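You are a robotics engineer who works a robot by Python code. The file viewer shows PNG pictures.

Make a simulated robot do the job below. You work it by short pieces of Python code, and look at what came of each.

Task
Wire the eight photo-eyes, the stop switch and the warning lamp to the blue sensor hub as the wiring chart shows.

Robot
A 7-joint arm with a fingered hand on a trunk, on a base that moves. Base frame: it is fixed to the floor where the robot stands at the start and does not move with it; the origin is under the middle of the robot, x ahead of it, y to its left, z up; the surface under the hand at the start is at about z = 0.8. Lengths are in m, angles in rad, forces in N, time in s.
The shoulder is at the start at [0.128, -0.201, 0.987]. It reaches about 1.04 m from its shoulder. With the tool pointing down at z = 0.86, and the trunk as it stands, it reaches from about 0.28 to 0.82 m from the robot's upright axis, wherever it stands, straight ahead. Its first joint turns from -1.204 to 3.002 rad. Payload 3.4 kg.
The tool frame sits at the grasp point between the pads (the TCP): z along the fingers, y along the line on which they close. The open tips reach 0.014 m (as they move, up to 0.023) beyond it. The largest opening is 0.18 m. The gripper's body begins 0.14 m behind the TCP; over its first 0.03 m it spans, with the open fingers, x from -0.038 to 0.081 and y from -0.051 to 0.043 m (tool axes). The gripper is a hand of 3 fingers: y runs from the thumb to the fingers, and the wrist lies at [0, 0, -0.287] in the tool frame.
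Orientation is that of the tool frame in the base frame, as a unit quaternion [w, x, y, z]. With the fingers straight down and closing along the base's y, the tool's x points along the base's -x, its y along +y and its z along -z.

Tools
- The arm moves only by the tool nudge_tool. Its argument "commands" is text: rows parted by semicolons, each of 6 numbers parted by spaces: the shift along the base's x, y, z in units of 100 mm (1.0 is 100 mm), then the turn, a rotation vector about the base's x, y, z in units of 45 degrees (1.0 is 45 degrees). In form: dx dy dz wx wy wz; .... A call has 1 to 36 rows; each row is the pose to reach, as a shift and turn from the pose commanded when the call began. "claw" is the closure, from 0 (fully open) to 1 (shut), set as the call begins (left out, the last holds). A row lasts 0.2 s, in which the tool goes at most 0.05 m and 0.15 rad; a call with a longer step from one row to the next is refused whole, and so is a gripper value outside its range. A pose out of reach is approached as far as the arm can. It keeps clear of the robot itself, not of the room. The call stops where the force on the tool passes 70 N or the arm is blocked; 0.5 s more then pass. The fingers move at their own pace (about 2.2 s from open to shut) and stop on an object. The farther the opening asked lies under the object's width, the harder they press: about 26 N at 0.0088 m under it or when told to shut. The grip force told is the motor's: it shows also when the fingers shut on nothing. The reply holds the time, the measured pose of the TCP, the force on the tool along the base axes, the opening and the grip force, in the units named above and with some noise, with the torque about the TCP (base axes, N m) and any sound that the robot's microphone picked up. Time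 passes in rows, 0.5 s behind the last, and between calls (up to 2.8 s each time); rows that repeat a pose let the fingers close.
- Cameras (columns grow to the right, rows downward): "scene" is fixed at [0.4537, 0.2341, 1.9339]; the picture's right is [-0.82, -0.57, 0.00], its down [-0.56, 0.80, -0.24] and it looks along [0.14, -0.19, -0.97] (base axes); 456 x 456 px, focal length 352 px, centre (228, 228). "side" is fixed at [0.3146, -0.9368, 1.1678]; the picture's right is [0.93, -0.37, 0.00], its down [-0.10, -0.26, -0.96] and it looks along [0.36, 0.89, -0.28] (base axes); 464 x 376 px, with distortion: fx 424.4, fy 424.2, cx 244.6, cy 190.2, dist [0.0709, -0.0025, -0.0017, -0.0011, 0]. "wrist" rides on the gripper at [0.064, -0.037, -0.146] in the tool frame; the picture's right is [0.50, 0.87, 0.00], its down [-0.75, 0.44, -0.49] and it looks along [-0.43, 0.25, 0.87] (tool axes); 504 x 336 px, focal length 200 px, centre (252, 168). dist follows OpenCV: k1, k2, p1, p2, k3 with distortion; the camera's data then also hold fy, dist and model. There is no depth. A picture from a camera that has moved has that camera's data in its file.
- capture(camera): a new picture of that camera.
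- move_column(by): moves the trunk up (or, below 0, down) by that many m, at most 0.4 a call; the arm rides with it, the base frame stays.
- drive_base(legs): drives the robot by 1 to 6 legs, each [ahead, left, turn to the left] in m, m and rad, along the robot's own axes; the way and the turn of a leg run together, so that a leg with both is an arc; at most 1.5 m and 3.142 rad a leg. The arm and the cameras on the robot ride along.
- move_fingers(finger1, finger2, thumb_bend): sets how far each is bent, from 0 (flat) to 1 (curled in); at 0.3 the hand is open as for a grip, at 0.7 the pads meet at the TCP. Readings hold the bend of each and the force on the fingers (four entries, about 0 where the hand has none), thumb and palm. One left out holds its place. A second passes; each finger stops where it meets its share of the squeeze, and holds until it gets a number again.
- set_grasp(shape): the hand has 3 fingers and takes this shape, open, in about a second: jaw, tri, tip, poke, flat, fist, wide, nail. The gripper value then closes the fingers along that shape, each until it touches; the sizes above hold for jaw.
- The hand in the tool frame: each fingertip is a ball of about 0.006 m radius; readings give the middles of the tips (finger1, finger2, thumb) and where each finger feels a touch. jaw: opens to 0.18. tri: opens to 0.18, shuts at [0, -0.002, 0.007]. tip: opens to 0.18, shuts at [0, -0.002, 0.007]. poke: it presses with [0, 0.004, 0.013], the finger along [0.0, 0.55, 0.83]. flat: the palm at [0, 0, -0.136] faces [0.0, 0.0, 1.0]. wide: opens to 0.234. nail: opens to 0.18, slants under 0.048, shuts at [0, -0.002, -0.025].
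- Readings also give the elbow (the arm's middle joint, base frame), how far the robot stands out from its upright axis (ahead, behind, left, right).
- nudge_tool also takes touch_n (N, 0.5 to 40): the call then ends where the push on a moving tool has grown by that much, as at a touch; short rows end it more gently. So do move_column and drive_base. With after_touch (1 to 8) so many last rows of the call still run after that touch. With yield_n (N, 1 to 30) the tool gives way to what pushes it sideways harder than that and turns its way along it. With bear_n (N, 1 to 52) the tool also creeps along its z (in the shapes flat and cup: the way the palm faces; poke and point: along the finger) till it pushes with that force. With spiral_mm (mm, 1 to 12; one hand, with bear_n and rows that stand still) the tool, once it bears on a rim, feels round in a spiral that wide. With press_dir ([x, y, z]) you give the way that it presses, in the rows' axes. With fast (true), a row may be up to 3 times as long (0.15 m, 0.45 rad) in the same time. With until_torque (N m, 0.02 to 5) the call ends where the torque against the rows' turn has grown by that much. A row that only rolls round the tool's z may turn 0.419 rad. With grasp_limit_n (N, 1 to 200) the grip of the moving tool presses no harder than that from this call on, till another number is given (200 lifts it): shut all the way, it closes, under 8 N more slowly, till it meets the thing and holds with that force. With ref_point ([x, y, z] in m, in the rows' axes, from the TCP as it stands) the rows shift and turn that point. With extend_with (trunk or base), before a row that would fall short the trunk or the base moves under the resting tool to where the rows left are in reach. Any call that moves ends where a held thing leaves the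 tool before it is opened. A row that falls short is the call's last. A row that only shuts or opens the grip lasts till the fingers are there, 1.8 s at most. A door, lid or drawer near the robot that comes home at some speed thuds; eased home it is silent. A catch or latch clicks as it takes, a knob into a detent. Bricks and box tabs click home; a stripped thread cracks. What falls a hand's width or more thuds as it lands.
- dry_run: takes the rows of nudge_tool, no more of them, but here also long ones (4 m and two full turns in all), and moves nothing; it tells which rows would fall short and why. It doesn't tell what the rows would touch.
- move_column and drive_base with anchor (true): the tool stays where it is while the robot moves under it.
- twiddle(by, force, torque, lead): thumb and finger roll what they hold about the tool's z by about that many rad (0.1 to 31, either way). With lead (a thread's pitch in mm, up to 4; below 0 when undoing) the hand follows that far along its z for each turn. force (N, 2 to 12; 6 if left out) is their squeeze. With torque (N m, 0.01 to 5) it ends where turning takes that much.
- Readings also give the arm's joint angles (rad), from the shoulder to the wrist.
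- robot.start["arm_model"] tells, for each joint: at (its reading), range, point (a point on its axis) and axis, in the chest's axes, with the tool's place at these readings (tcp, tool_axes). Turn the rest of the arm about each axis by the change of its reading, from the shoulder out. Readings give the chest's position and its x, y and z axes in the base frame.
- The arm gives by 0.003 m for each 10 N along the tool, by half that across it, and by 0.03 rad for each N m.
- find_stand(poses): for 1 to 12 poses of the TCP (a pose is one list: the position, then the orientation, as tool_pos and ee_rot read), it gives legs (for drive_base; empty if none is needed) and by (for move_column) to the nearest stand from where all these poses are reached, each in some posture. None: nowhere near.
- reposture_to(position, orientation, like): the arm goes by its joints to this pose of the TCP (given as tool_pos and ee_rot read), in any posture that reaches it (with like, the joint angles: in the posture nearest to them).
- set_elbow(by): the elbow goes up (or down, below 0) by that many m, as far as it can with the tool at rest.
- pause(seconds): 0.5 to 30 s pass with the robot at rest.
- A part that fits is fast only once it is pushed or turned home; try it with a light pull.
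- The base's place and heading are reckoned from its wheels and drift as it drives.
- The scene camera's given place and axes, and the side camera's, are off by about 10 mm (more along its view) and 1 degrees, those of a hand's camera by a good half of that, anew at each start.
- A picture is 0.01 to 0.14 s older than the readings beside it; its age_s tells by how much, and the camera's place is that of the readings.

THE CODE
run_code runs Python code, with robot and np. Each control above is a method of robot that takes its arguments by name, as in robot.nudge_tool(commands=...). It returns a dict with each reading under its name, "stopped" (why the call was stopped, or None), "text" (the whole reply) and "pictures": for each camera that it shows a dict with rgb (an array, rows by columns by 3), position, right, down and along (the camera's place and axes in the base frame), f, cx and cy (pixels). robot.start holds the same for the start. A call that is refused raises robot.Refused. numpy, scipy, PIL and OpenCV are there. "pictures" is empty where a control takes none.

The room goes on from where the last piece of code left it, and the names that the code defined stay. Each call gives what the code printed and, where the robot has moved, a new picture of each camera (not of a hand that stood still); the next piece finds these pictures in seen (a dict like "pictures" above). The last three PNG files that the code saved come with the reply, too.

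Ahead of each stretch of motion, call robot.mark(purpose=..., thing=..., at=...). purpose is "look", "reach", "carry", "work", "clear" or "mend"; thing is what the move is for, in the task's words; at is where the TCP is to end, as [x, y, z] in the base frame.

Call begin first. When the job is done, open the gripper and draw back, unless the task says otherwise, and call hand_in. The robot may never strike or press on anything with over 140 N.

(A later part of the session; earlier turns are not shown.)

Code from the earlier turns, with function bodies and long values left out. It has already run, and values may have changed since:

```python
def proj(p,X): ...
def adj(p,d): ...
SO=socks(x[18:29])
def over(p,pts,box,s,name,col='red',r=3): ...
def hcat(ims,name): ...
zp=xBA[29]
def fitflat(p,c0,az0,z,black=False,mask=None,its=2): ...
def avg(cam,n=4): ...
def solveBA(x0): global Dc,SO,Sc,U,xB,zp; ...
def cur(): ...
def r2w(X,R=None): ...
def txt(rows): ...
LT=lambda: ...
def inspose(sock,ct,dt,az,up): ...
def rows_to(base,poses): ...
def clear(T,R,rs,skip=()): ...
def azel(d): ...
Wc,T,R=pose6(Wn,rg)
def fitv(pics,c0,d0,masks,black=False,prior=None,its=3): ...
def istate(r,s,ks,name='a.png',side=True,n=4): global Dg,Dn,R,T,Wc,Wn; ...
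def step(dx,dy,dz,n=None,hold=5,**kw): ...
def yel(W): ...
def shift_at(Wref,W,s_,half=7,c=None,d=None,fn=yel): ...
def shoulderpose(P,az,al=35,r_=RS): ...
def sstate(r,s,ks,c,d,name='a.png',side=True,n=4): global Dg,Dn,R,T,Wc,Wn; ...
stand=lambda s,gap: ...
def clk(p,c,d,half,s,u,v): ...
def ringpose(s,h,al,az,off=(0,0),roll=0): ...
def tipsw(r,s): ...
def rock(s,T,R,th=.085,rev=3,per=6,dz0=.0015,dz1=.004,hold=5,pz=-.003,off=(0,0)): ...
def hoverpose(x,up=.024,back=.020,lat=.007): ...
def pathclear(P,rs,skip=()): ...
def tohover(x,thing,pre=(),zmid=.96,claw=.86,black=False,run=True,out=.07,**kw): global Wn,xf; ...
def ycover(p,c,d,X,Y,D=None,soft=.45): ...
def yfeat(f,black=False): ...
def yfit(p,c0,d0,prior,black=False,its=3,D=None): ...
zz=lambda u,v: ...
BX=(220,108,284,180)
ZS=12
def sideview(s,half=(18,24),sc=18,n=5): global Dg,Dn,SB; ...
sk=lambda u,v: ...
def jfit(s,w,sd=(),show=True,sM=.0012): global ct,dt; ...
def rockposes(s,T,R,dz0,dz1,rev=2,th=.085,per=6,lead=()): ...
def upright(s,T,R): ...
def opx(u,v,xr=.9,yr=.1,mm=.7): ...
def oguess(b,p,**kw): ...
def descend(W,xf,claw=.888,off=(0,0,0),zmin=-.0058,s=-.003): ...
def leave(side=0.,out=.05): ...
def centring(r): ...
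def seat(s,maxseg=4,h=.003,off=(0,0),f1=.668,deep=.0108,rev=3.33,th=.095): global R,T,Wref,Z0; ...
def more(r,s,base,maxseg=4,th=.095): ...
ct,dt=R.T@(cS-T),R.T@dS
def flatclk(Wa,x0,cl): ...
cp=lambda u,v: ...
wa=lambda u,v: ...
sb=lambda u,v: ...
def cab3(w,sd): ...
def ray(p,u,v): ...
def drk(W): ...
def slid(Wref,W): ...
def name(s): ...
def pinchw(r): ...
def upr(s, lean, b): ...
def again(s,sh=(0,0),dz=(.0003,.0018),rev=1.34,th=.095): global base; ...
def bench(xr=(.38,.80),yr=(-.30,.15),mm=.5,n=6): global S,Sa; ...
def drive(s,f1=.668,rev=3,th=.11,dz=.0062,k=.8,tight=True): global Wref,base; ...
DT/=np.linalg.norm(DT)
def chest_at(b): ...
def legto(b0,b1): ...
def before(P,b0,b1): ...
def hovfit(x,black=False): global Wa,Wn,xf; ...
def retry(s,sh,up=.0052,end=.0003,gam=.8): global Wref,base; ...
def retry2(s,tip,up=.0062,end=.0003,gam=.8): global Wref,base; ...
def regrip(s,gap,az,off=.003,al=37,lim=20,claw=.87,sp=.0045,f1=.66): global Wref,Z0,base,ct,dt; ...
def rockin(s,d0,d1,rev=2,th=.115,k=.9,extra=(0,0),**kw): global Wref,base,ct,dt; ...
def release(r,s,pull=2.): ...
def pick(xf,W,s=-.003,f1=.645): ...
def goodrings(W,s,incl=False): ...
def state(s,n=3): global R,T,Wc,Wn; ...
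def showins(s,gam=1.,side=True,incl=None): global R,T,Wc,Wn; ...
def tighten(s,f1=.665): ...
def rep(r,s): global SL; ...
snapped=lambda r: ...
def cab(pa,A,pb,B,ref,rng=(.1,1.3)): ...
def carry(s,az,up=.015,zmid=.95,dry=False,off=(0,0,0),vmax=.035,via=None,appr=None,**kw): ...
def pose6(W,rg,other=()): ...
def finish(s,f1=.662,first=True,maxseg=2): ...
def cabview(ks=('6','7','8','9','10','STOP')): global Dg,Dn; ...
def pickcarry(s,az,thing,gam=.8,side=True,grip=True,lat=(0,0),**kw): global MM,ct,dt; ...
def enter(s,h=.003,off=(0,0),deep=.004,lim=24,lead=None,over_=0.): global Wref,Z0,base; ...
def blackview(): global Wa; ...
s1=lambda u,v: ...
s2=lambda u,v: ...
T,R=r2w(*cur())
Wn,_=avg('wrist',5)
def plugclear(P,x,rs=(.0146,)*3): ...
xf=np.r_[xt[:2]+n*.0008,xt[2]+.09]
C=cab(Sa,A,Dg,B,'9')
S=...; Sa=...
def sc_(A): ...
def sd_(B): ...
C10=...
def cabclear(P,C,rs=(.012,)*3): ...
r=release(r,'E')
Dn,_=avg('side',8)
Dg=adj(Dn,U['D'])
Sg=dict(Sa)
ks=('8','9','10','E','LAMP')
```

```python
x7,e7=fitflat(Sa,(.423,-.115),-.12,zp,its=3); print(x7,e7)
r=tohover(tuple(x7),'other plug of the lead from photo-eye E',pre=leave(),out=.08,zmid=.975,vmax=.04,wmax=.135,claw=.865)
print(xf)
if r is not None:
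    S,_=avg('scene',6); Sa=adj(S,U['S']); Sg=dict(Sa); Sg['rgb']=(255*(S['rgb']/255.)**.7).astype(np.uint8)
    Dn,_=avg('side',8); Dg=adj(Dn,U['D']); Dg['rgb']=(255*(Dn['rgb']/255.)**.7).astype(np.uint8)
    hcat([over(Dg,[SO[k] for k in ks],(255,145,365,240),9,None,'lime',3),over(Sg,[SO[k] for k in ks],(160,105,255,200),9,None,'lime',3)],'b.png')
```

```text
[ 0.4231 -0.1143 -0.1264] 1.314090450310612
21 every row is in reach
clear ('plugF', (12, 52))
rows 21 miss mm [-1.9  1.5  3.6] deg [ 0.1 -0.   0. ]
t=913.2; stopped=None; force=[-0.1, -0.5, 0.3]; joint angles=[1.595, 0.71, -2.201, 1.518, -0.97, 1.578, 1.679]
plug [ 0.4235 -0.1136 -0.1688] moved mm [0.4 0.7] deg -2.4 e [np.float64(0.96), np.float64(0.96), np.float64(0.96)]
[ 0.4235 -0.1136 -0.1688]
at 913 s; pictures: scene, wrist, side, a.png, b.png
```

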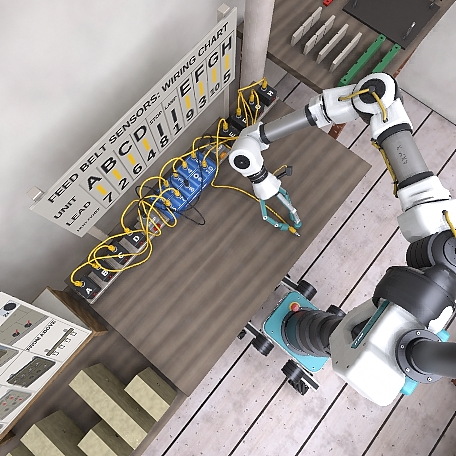

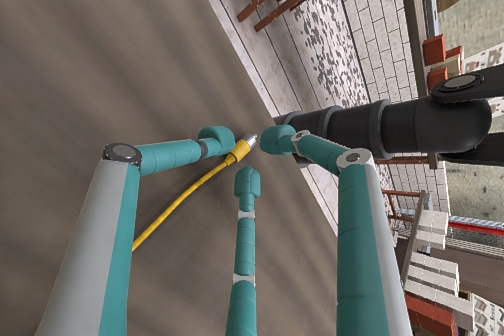

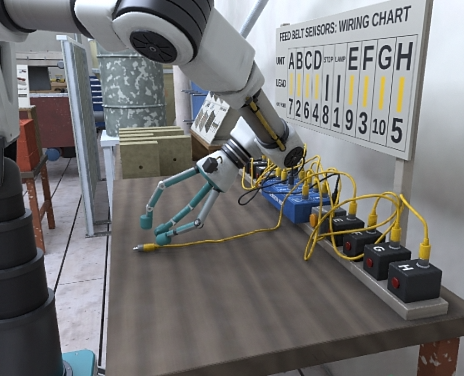

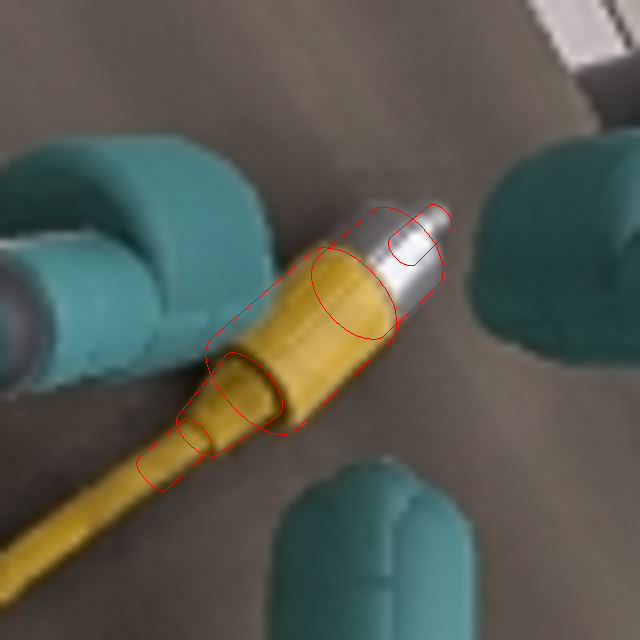

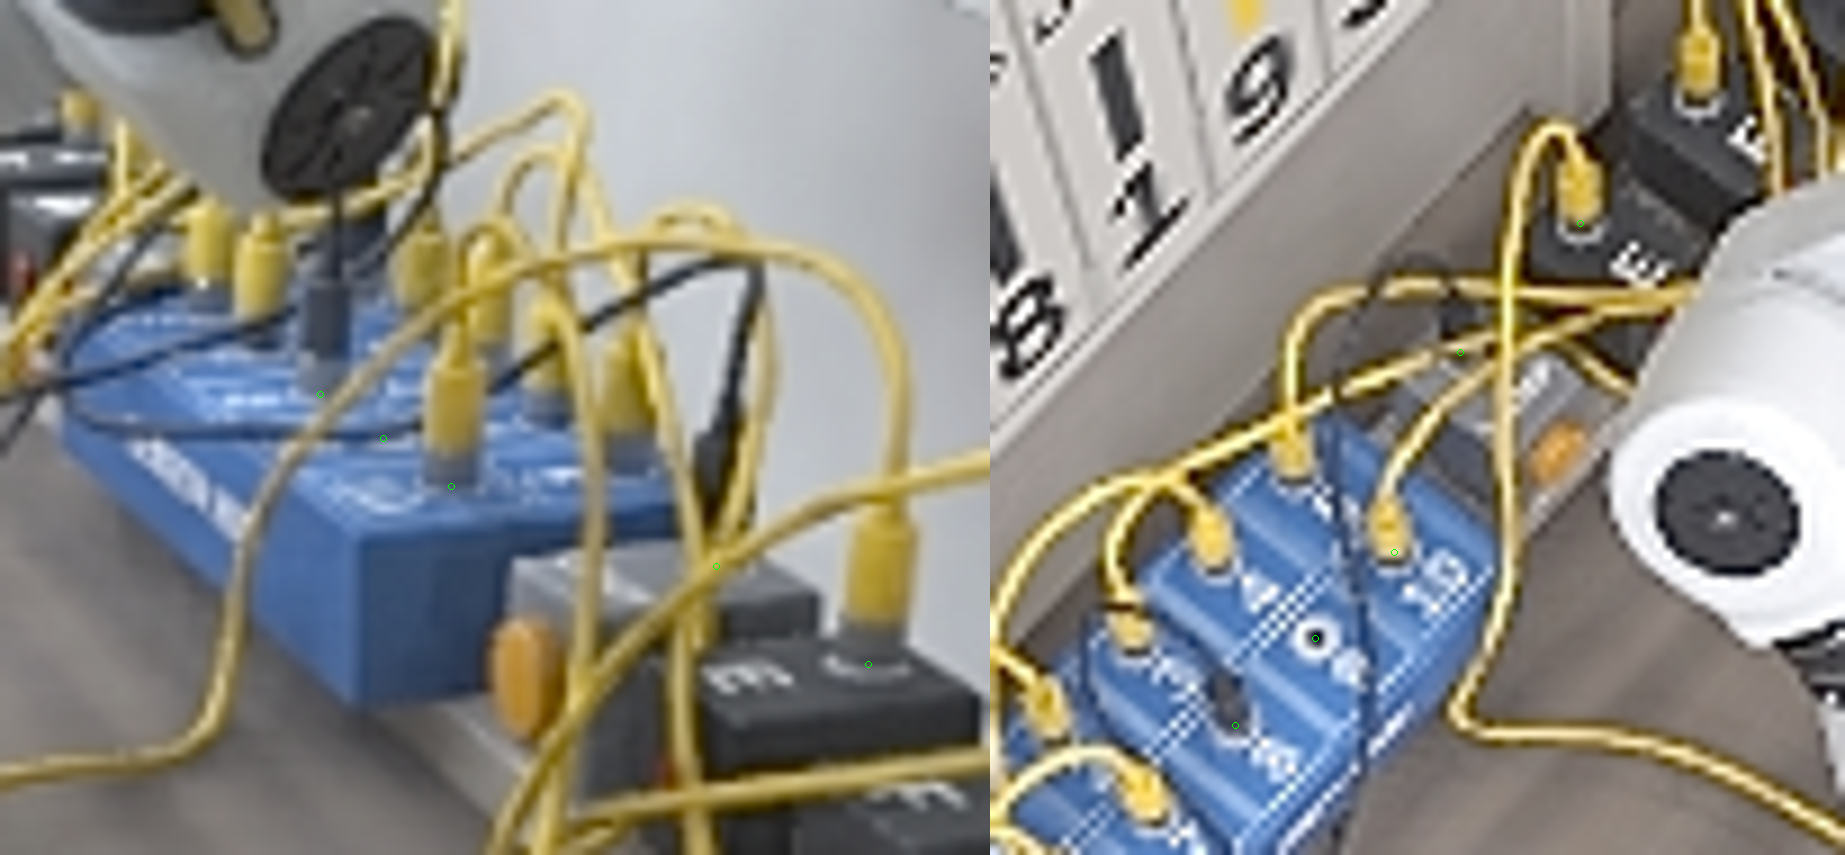

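```python
dt=DT.copy(); CB=C.copy() if False else SO['9']+np.array([[26,-52,77],[15,-37,28],[1,-22,13],[-11,-12,8],[-20,-3,6],[-33,15,3],[-49,47,-3]])*1e-3
ap=[(-.085,.012,.055),(-.03,.004,.03)]
for az in(-.2,-.27,-.35):
    d=carry('9',az,dry=True,off=[.002,0,0],zmid=.96,appr=ap)
    Ti,Ri=inspose(SO['9'],ct,dt,az,.015); P=[(Ti+a,Ri) for a in[(-.16,0,.05)]+ap]+[(Ti,Ri)]
    b=inspose(SO['9'],ct,dt,az,-.004); Q=rockposes('9',*b,0,.006,rev=1,th=.115)
    print(' rock clear',min((clear(*q,[.012]*3)[0] for q in Q),key=lambda kv:kv[1][0]),min(min(v[0] for k,v in clear(*q,[.012]*3) if k.startswith('plug')) for q in Q),'black',min(cabclear(q,CB) for q in Q),'10 cable',min(cabclear(q,C10) for q in Q))
    d=robot.dry_run(commands=txt(rows_to(r2w(*cur()),P+[b]+Q))); print(az,d['text'][:300])
```

```text
clear ('plug10', (17, 46))
20 every row is in reach
 rock clear ('plug10', (5, 49)) 5 black (2, 2) 10 cable (27, 54)
-0.2 every row is in reach
fingertips at the last pose, as now bent (base frame): [[0.767, -0.072, 0.874], [0.788, -0.064, 0.896], [0.782, -0.095, 0.89]]
clear ('plug10', (17, 46))
20 every row is in reach
 rock clear ('hub', (6, 0)) 7 black (3, 2) 10 cable (31, 54)
-0.27 every row is in reach
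fingertips at the last pose, as now bent (base frame): [[0.768, -0.071, 0.874], [0.789, -0.065, 0.896], [0.781, -0.095, 0.89]]
clear ('plug10', (18, 46))
20 every row is in reach
 rock clear ('plug8', (6, 26)) 6 black (4, 2) 10 cable (35, 53)
-0.35 every row is in reach
fingertips at the last pose, as now bent (base frame): [[0.768, -0.07, 0.874], [0.79, -0.065, 0.896], [0.78, -0.095, 0.89]]
at 913 s; pictures: scene, wrist, side
```

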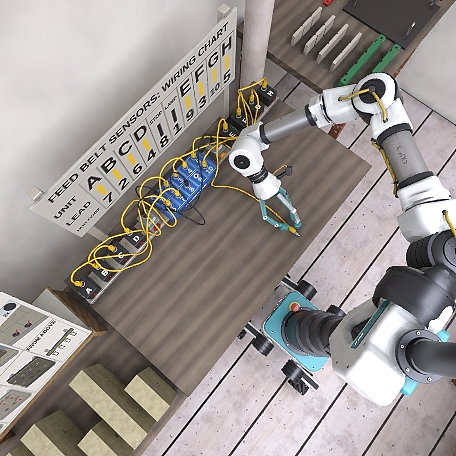

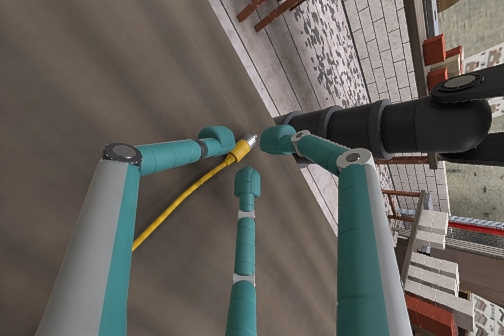

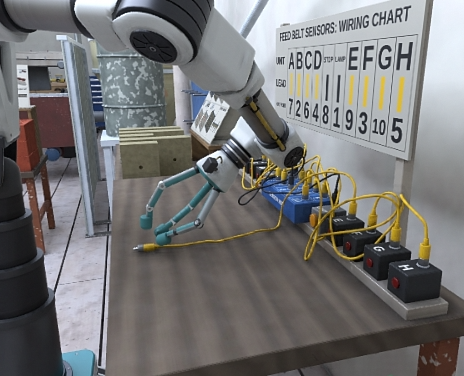

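```python
r=pickcarry('9',-.28,'plug of the lead from photo-eye E to hub port 9',gam=.8,zmid=.96,appr=ap)
```

```text
end - plan mm [-1.7 -2.1  1.3] rows 12  [-0.3, 1.6, 1.2] [0.0, 0.0, 0.1, 0.0, 0.0, 0.0]
down more [0.0, 0.0, 0.1, 0.0, 0.8, 0.0] [-0.3, -0.3, 0.6]
tips apart 22.7 touches apart 14.8 psi [24.  3.]
[0.0, 8.0, 0.0, 0.0, 8.3, 0.0] [[-0.0027, 0.0084, 0.0051], [0.0008, -0.014, 0.0069]] [0.3, -0.8, -0.9]
clear ('plug10', (19, 46))
21 every row is in reach
rows 21 miss mm [-2.7  0.6  2.4] deg [ 0.1 -0.  -0. ]
t=922.9; stopped=None; force=[-0.1, 0.4, -0.3]; finger forces=[0.1, 8.0, 0.0, 0.1, 7.8, 0.0]; fingertips=[[0.0169, 0.0097, 0.0084], [-0.0027, 0.0084, 0.0051], [0.0008, -0.014, 0.0069]]
tips apart 22.7 touches apart 15.1 psi [27. -6.]
pose6 mm [-1.  -0.2  0.6] deg [ 0.07 -0.01 -0.04] rms 0.11
rings ['9']
at 923 s; pictures: scene, wrist, side, a.png
```

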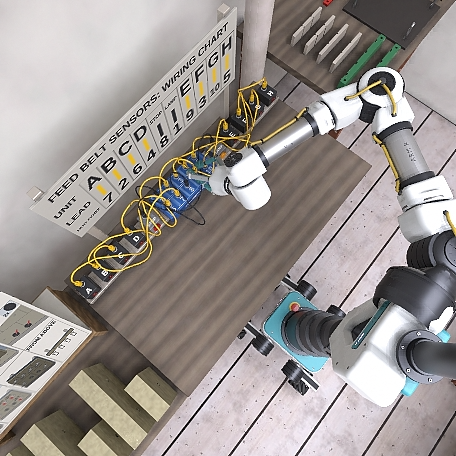

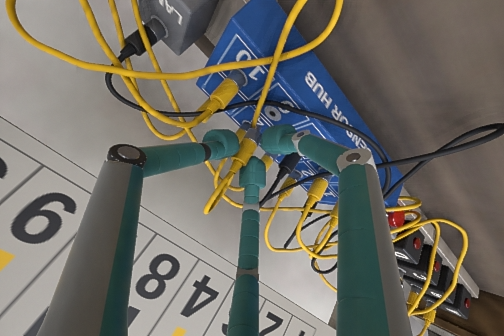

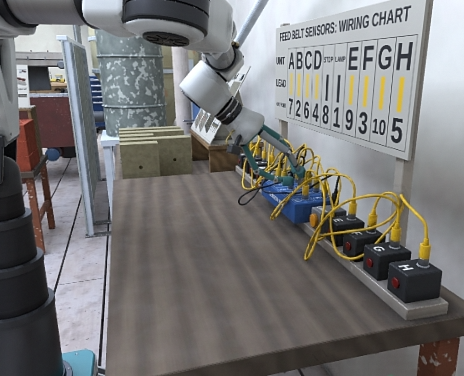

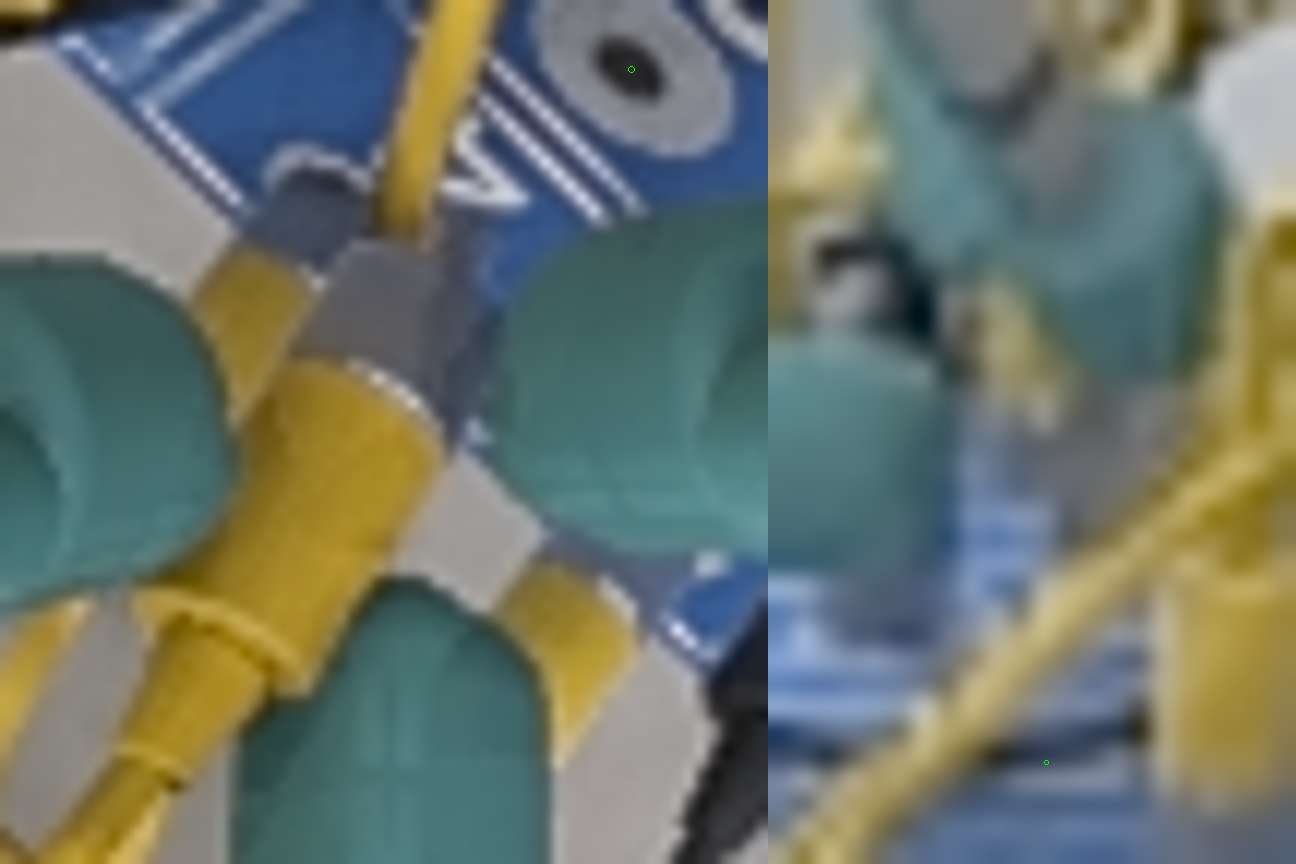

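```python
jfit('9',[(150,765),(220,643),(458,240),(368,402)],[(.010,(1095,398)),(.0215,(1097,495))]); centring(r)
Dn,_=avg('side',8); Dg2=adj(Dn,U['D']); Dg2['rgb']=(255*(Dn['rgb']/255.)**.7).astype(np.uint8)
hcat([over(Wc,[SO[k] for k in('9','10')],(180,0,350,220),4,None,'lime',3),over(Dg2,[SO[k] for k in('9','10','8')],(260,150,345,235),10,None,'lime',3)],'b.png')
```

```text
res [ 0.9 -1.6 -0.2  1.   0.4 -0.2 -1.6  1.  -1.1 -0.3 -1.1  1.5  0.8  0.3 -0. ] sd tilt 1.4
ct [-0.0002 -0.0036  0.0092] dt [0.72   0.1021 0.6864] alpha 47 pinch at s -3.5 tip [ 2.3 -2.8 17.8] top leans [-0.2  5. ]
axis beyond the tips line mm 1.9 finger1 gap mm 4.8
at 923 s; pictures: a.png, b.png
```

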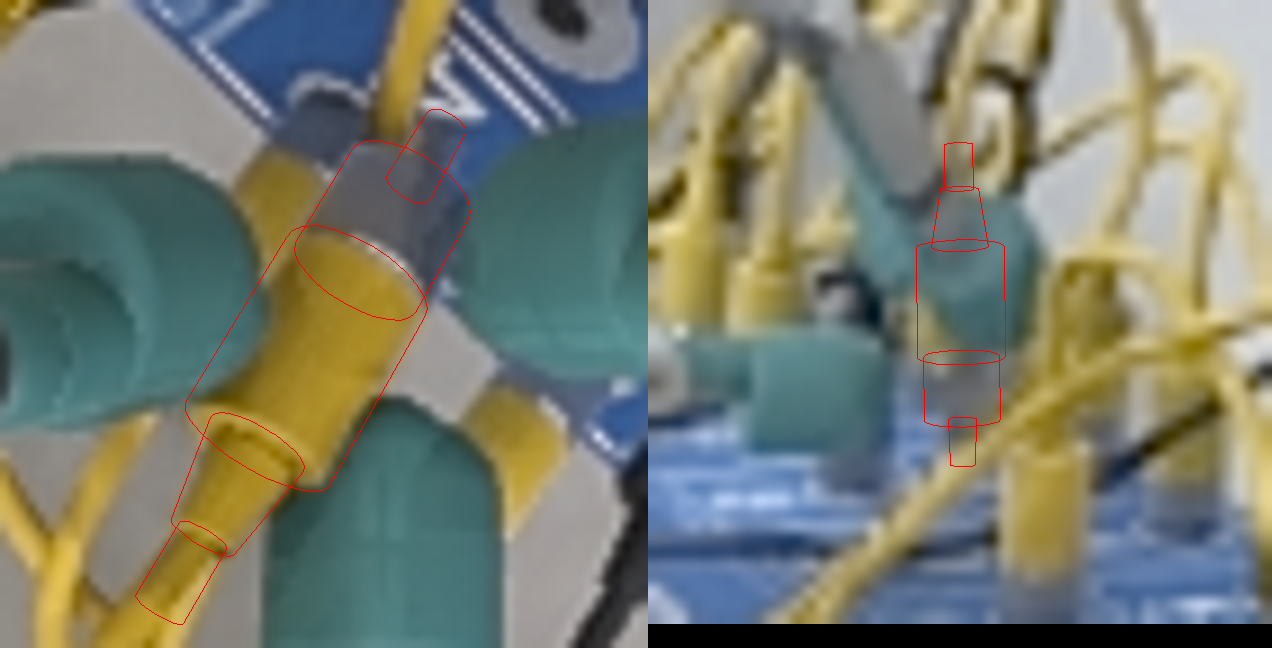

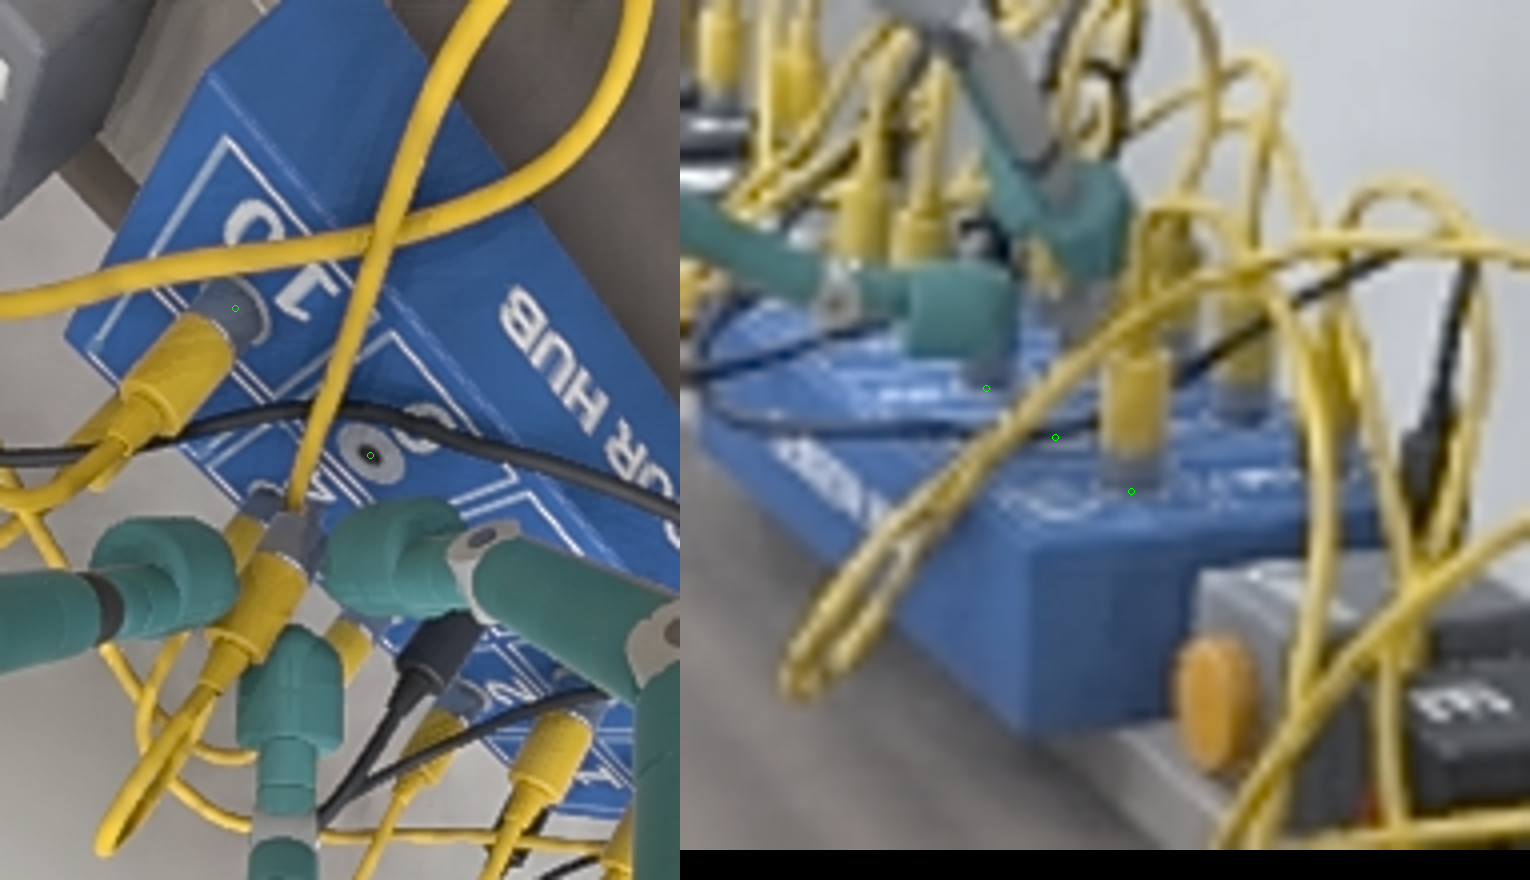

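```python
A=np.array([(297,500),(308,455),(320,410),(350,330),(385,235),(420,140),(480,20)],float)/4+[180,0]-.5
def s2(B): return (np.array(B,float)-[680,0])/10+[260,150]-.5
for B in ([(1150,280),(1110,325),(1040,385),(985,460),(930,530),(880,610),(830,680)],[(1150,280),(1110,325),(1040,385),(960,470),(880,545),(820,620),(790,680)]):
    CC=cab(Wc,A,Dg2,s2(B),'9',rng=(.05,.3))
# depth from width
im=Wn['rgb'].astype(float); ye=(im[...,0]+im[...,1])/2-im[...,2]
for v in(20,40,60,80,100,110,118,124):
    u0=int(np.interp(v,A[::-1,1],A[::-1,0])); seg=ye[v,u0-9:u0+10]; print(v,u0,np.round(seg).astype(int))
Sn,_=avg('scene',6); Sg=adj(Sn,U['S']); Sg['rgb']=(255*(Sn['rgb']/255.)**.7).astype(np.uint8)
over(Sg,[SO[k] for k in('9','10','8')],(170,125,250,205),11,None,'lime',3).save('b.png')
```

```text
[-2. -8. 24.] 0.1 | [-13. -14.  20.] 0.1 | [-20. -18.  16.] 0.1 | [-32. -24.   7.] 0.2 | [-45. -30.  -2.] 0.1 | [-56. -36. -10.] 0.1 | [-68. -40. -22.] 0.0 | 
[-2. -8. 24.] 0.1 | [-13. -14.  20.] 0.1 | [-21. -18.  16.] 0.1 | [-34. -24.   9.] 0.2 | [-49. -30.   2.] 0.0 | [-61. -36.  -4.] 0.1 | [-73. -40. -13.] 0.1 | 
20 291 [-56 -54 -44 -12  48 106 140 152 153 154 151 132  93  48  16   4   3   3   4]
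40 282 [-54 -54 -53 -48 -27  22  82 123 136 139 138 126  84  20 -27 -46 -48 -48 -47]
60 275 [128 128 126 123 120 116 114 120 126 130 129 122 107  92  80  66  49  31  14]
80 267 [-58 -58 -58 -58 -57 -53 -36   4  62 108 128 128 108  66  13 -26 -45 -56 -62]
100 260 [-24 -23 -21 -16 -12  -6   9  44  89 120 133 132 115  78  34   1 -12 -16 -19]
110 257 [-62 -60 -58 -58 -54 -42 -10  42  94 126 130 106  55  -4 -39 -44 -32 -16  -9]
118 255 [-61 -62 -62 -62 -60 -46  -8  52 100 114  98  64  23  -8 -24 -25 -22 -24 -26]
124 253 [-20 -18 -16 -16 -14 -12  -1  24  54  78  82  58  20  -8 -17 -16 -15 -16 -25]
at 923 s; pictures: b.png
```

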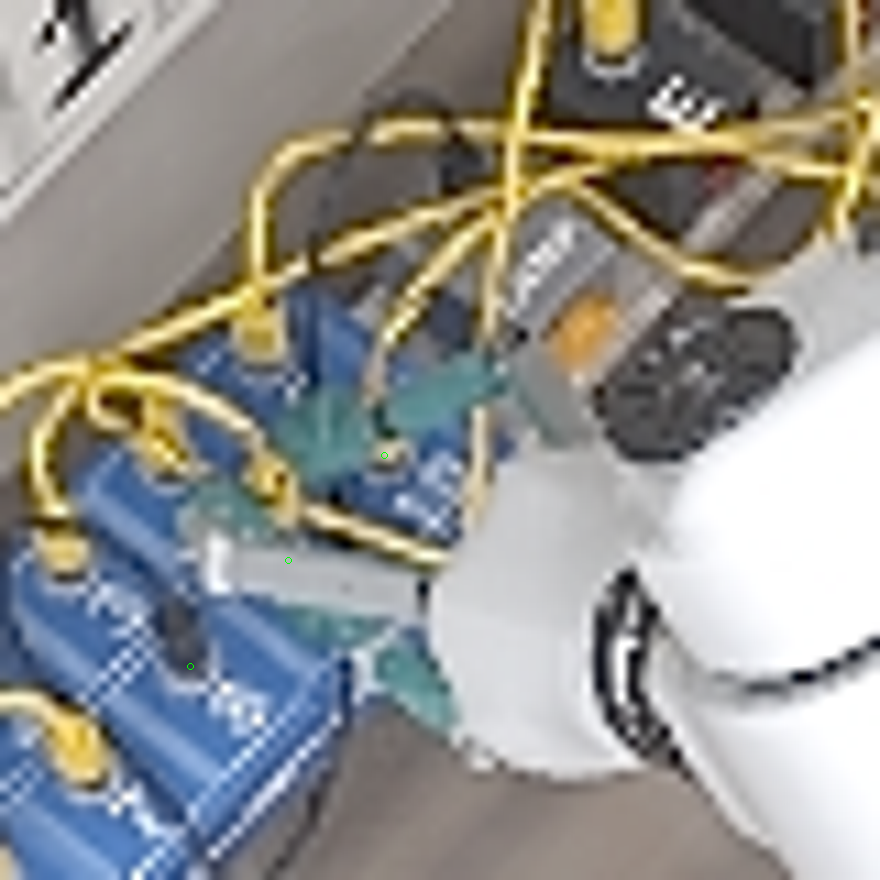

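```python
B=np.array([(230,478),(300,512),(370,537),(440,557),(500,570)],float)/11+[170,125]-.5
CC2=cab(Wc,A,Sg,B,'9',rng=(.05,.3))
print('plug axis',[np.round((T+R@(ct+dt*s_)-SO['9'])*1e3,1) for s_ in(-.021,-.0106,.011,.0215,LT())])
hcat([over(Sg,list(CC)+[T+R@(ct+dt*s_) for s_ in(-.021,.0215)],(175,145,225,195),16,None,'red',3),over(Wc,list(CC2),(200,90,300,230),6,None,'red',3)],'b.png')
```

```text
[-5. -9. 25.] 0.0 | [ -3. -13.  14.] 0.0 | [ -5. -17.   4.] 0.0 | [-28. -24.   3.] 0.0 | [-54. -30.   7.] 0.4 | [-48. -36. -20.] 1.3 | [-42. -43. -62.] 3.5 | 
plug axis [array([ 2.1,  1.6, 68.3]), array([ 2.2,  0.6, 58. ]), array([ 2.2, -1.2, 36.4]), array([ 2.3, -2.1, 26. ]), array([ 2.3, -2.8, 17.8])]
at 923 s; pictures: b.png
```

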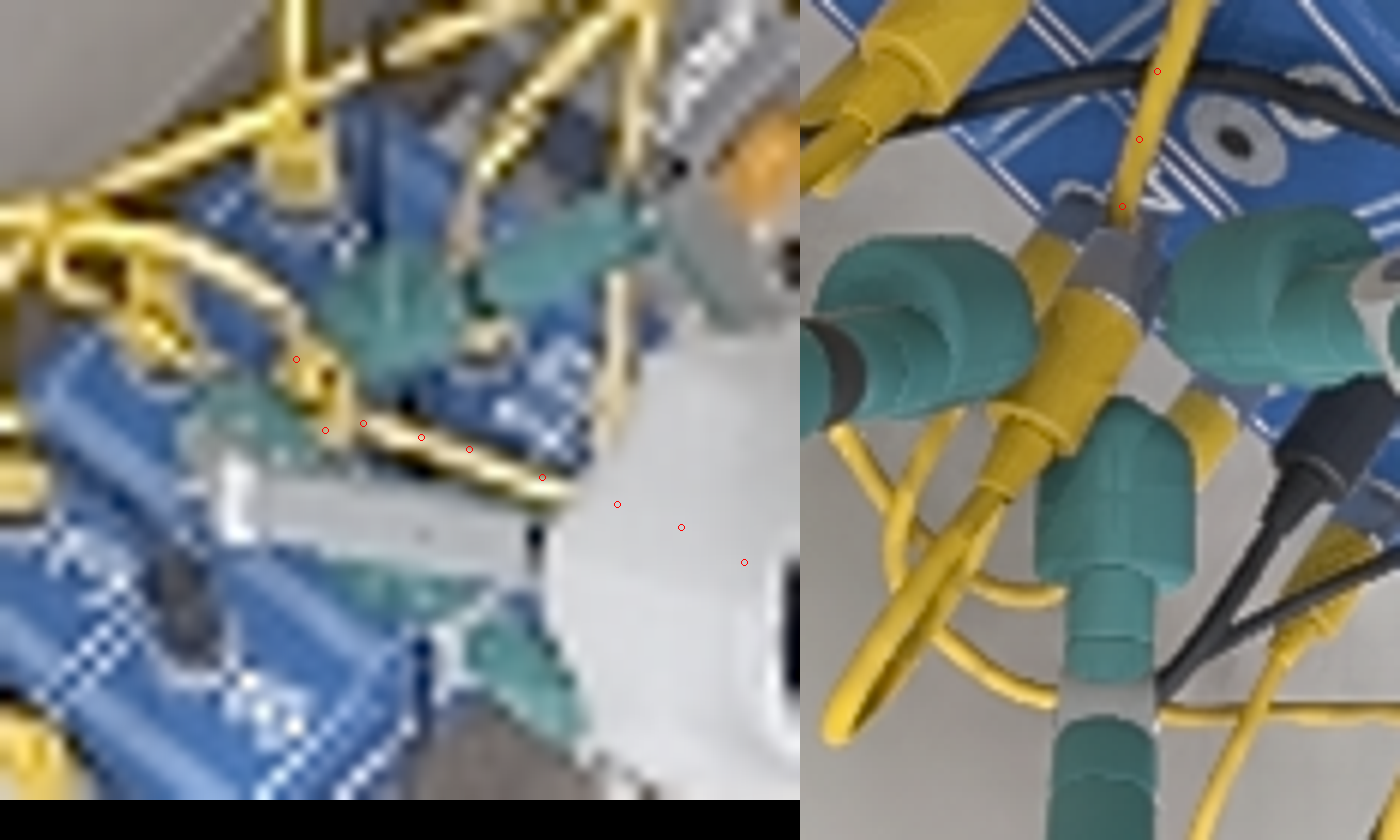

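```python
from scipy.ndimage import map_coordinates
W8,_=avg('wrist',10); im=W8['rgb'].astype(float); lin=(im/255)**2.2
ye=np.log((im[...,0]+im[...,1])/2+5)-np.log(im[...,2]+5)
yl=(im[...,0]+im[...,1])/2-im[...,2]
def width(p,d,half=8):
    d=np.array(d,float); d/=np.linalg.norm(d); n=np.array([-d[1],d[0]]); t=np.arange(-half,half+.01,.1)
    pr=np.mean([map_coordinates(yl,[(p[1]+d[1]*k+n[1]*t),(p[0]+d[0]*k+n[0]*t)],order=3) for k in(-1.5,-.75,0,.75,1.5)],0)
    i=np.abs(t)<3; pk=pr[i].max(); ic=np.where(pr==pk)[0][0]
    bl=pr[:12].mean(); br=pr[-12:].mean()
    a=ic
    while pr[a]>(pk+bl)/2 and a>0: a-=1
    b=ic
    while pr[b]>(pk+br)/2 and b<len(t)-1: b+=1
    pa=np.array(p)+n*t[a]; pb=np.array(p)+n*t[b]
    ra,rb=ray(Wc,*pa),ray(Wc,*pb); ra/=np.linalg.norm(ra); rb/=np.linalg.norm(rb)
    rd=ray(Wc,*((pa+pb)/2+d))/np.linalg.norm(ray(Wc,*((pa+pb)/2+d)))-(ra+rb)/np.linalg.norm(ra+rb); rd/=np.linalg.norm(rd)
    w=rb-ra; w-=rd*(w@rd); return np.linalg.norm(w),(pa+pb)/2
cp=Wc['position']
X=T+R@(ct+dt*-.026); w,c=width(proj(Wc,X)[0]+[-1,0],(-.55,.83),6); print('ref (overlaps return strand)',w*np.linalg.norm(X-cp)*1e3)
for p,d,X in zip([(254.4,120),(256.3,113),(258,107),(263,92),(267,82),(271,72),(280,46),(284.5,35),(291,21)],[(-.25,1)]*3+[(-.35,1)]*4+[(-.42,1),(-.5,1)],[None]*9):
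    w,c=width(p,d); rr=ray(Wc,*c); rr/=np.linalg.norm(rr)
    print(np.round(c,1),'%.4f'%w,[np.round((cp+rr*D/w-SO['9'])*1e3) for D in(.0044,.0046,.005)])
print('dist of triangulated',np.round(np.linalg.norm(CC-cp,axis=1)*1e3), 'cam',np.round((cp-SO['9'])*1e3))
q=dict(Wc); q['rgb']=(255*np.clip(im/170,0,1)**.8).astype(np.uint8)
Dn,_=avg('side',14); Dg2=adj(Dn,U['D']); Dg2['rgb']=(255*(Dn['rgb']/255.)**.8).astype(np.uint8)
hcat([over(q,[SO['9']],(232,100,282,150),16,None,'lime',3),over(Dg2,[SO['9']]+[T+R@(ct+dt*s_) for s_ in(.0215,LT())],(282,160,320,200),20,None,'lime',3)],'b.png')
```

```text
ref (overlaps return strand) 5.6490267961786085
[254.4 120. ] 0.0228 [array([ 8., -9., 13.]), array([15., -8.,  9.]), array([30., -6., -0.])]
[256.6 113.1] 0.0250 [array([ -9., -13.,  18.]), array([ -2., -13.,  13.]), array([ 11., -11.,   4.])]
[258.5 107.1] 0.0224 [array([  5., -14.,   2.]), array([ 12., -13.,  -3.]), array([ 27., -11., -13.])]
[264.1  92.4] 0.0265 [array([-26., -21.,  10.]), array([-20., -20.,   6.]), array([ -8., -19.,  -4.])]
[267.7  82.2] 0.0247 [array([-21., -23.,  -3.]), array([-15., -23.,  -9.]), array([ -3., -22., -19.])]
[271.2  72.1] 0.0260 [array([-32., -26.,  -3.]), array([-27., -26.,  -8.]), array([-16., -26., -19.])]
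[279.9  46. ] 0.0283 [array([-53., -33.,  -3.]), array([-49., -34.,  -9.]), array([-39., -34., -19.])]
[283.8  34.7] 0.0282 [array([-58., -36.,  -7.]), array([-53., -36., -13.]), array([-44., -37., -24.])]
[289.9  20.4] 0.0294 [array([-67., -38.,  -7.]), array([-63., -39., -12.]), array([-55., -39., -23.])]
dist of triangulated [179. 172. 167. 160. 155. 151. 152.] cam [-155.  -31.  115.]
at 923 s; pictures: b.png
```

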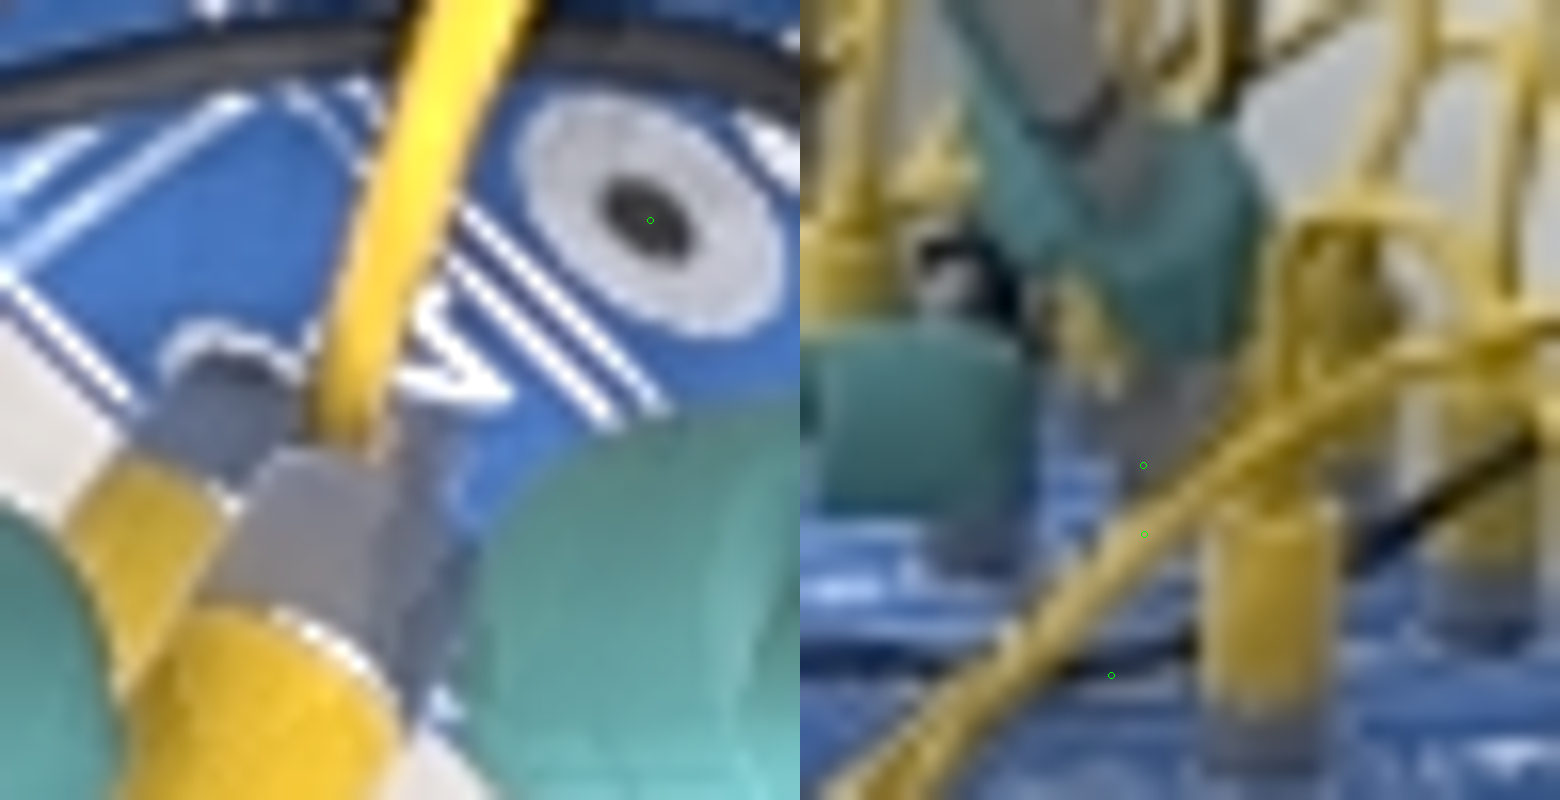

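```python
r=enter('9',off=(-.0009,0))
if r is not None:
    showins('9',.8); tipsw(r,'9')
```

```text
t 925.1  z -2.6 F [-0.06, 0.09, 3.79] ff [0.1, 8.3, 8.2] slid [-0.7 -0.4] HEARD None
tips apart 22.6 touches apart 13.6 psi [ 22. -15.]
pose6 mm [-1.6  1.   0.3] deg [ 0.09  0.   -0.04] 
rings []
 tips [array([-14.8,  12.6,  13.1]), array([-2.3, 13.8, 30.5]), array([-3. , -8.7, 28.3])]
 touch [None, array([-1.9,  9.5, 31.9]), array([-2.9, -3.8, 28.8])]
at 925 s; pictures: scene, wrist, side, a.png
```

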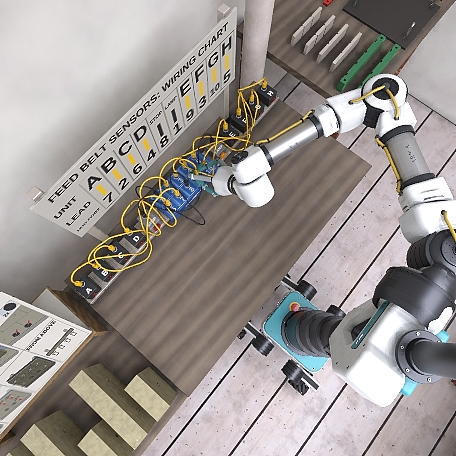

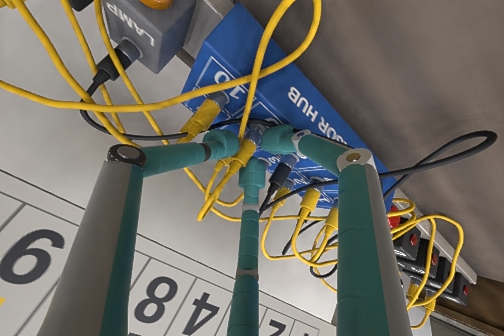

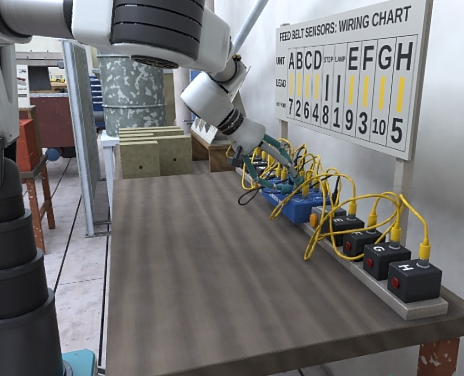

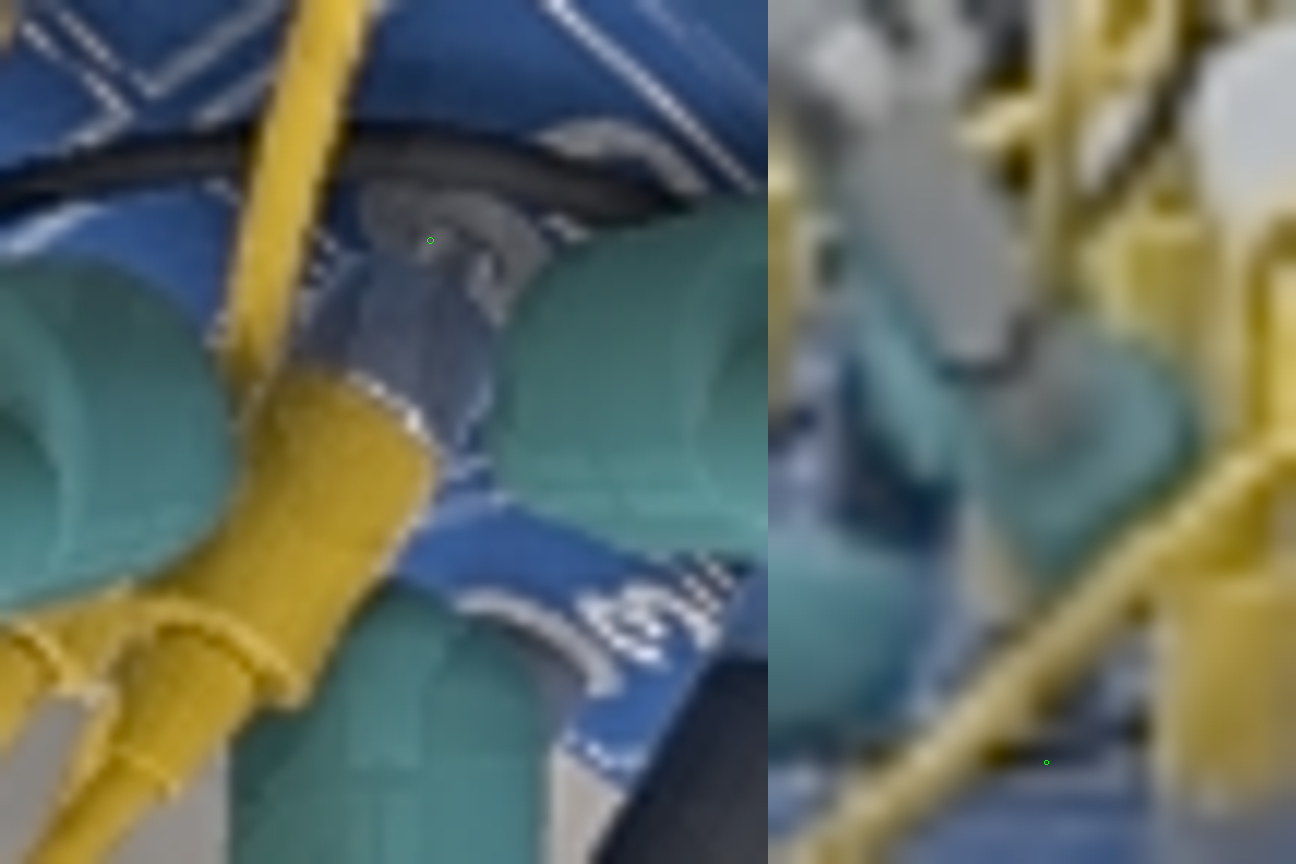

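```python
W8,_=avg('wrist',14); q=dict(Wc); q['rgb']=(255*np.clip(W8['rgb']/110.,0,1)**.8).astype(np.uint8)
over(q,[SO['9']],(238,112,274,146),24,None,'lime',3).save('a.png'); print(BX,ZS)
```

```text
(220, 108, 284, 180) 12
at 925 s; pictures: a.png
```

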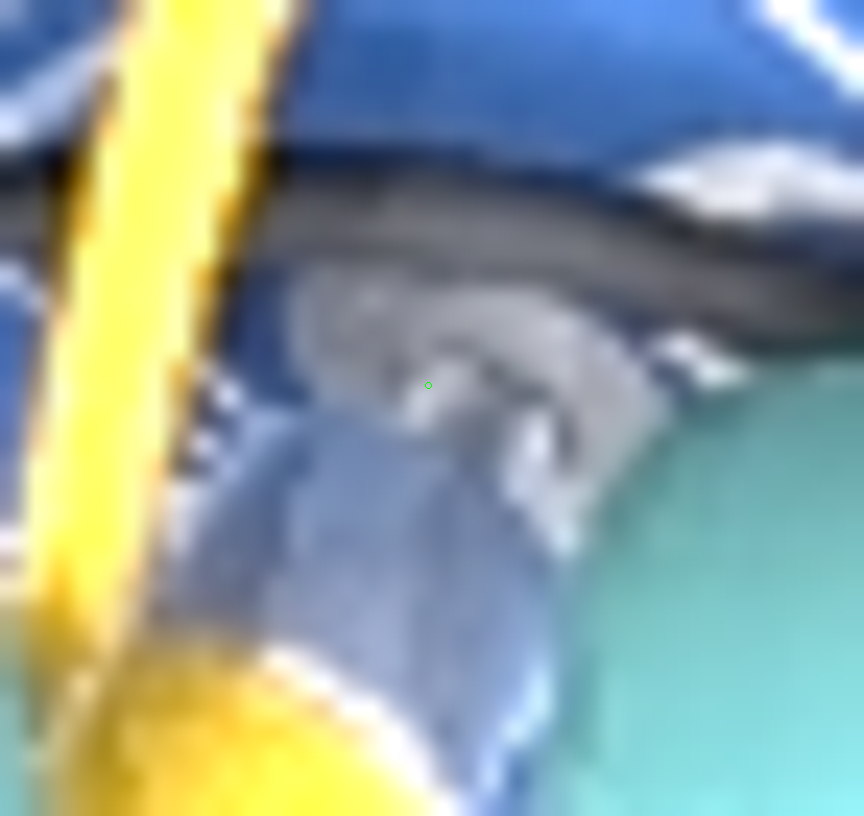

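```python
OFF=np.array([-.001,-.0003,.0006]); showins('9',.8); tipsw(r,'9')
r=finish('9')
print('snapped',snapped(r) if r else None)
showins('9',.8)
```

```text
pose6 mm [-1.  -0.3  0.6] deg [ 0.09  0.   -0.04] 
rings []
 tips [array([-14.2,  11.3,  13.4]), array([-1.7, 12.5, 30.8]), array([ -2.4, -10. ,  28.6])]
 touch [None, array([-1.3,  8.2, 32.2]), array([-2.3, -5.1, 29.1])]
t 927.3  z -4.2 F [0.22, -0.88, 3.98] ff [0.1, 8.5, 8.5] slid [-0.9 -0.3] HEARD None
tips apart 22.6 touches apart 14.8 psi [ 10. -23.]
pose6 mm [-1.  -0.3  0.6] deg [ 0.09  0.   -0.04] 
pinch [-0.5 -1.7 30.1] f1 tip [-12.5   8.9  13.2] rings []
gain -0.2
NOT IN?
snapped False
pose6 mm [-1.  -0.3  0.6] deg [ 0.09  0.   -0.04] 
rings []
at 927 s; pictures: scene, wrist, side, a.png
```

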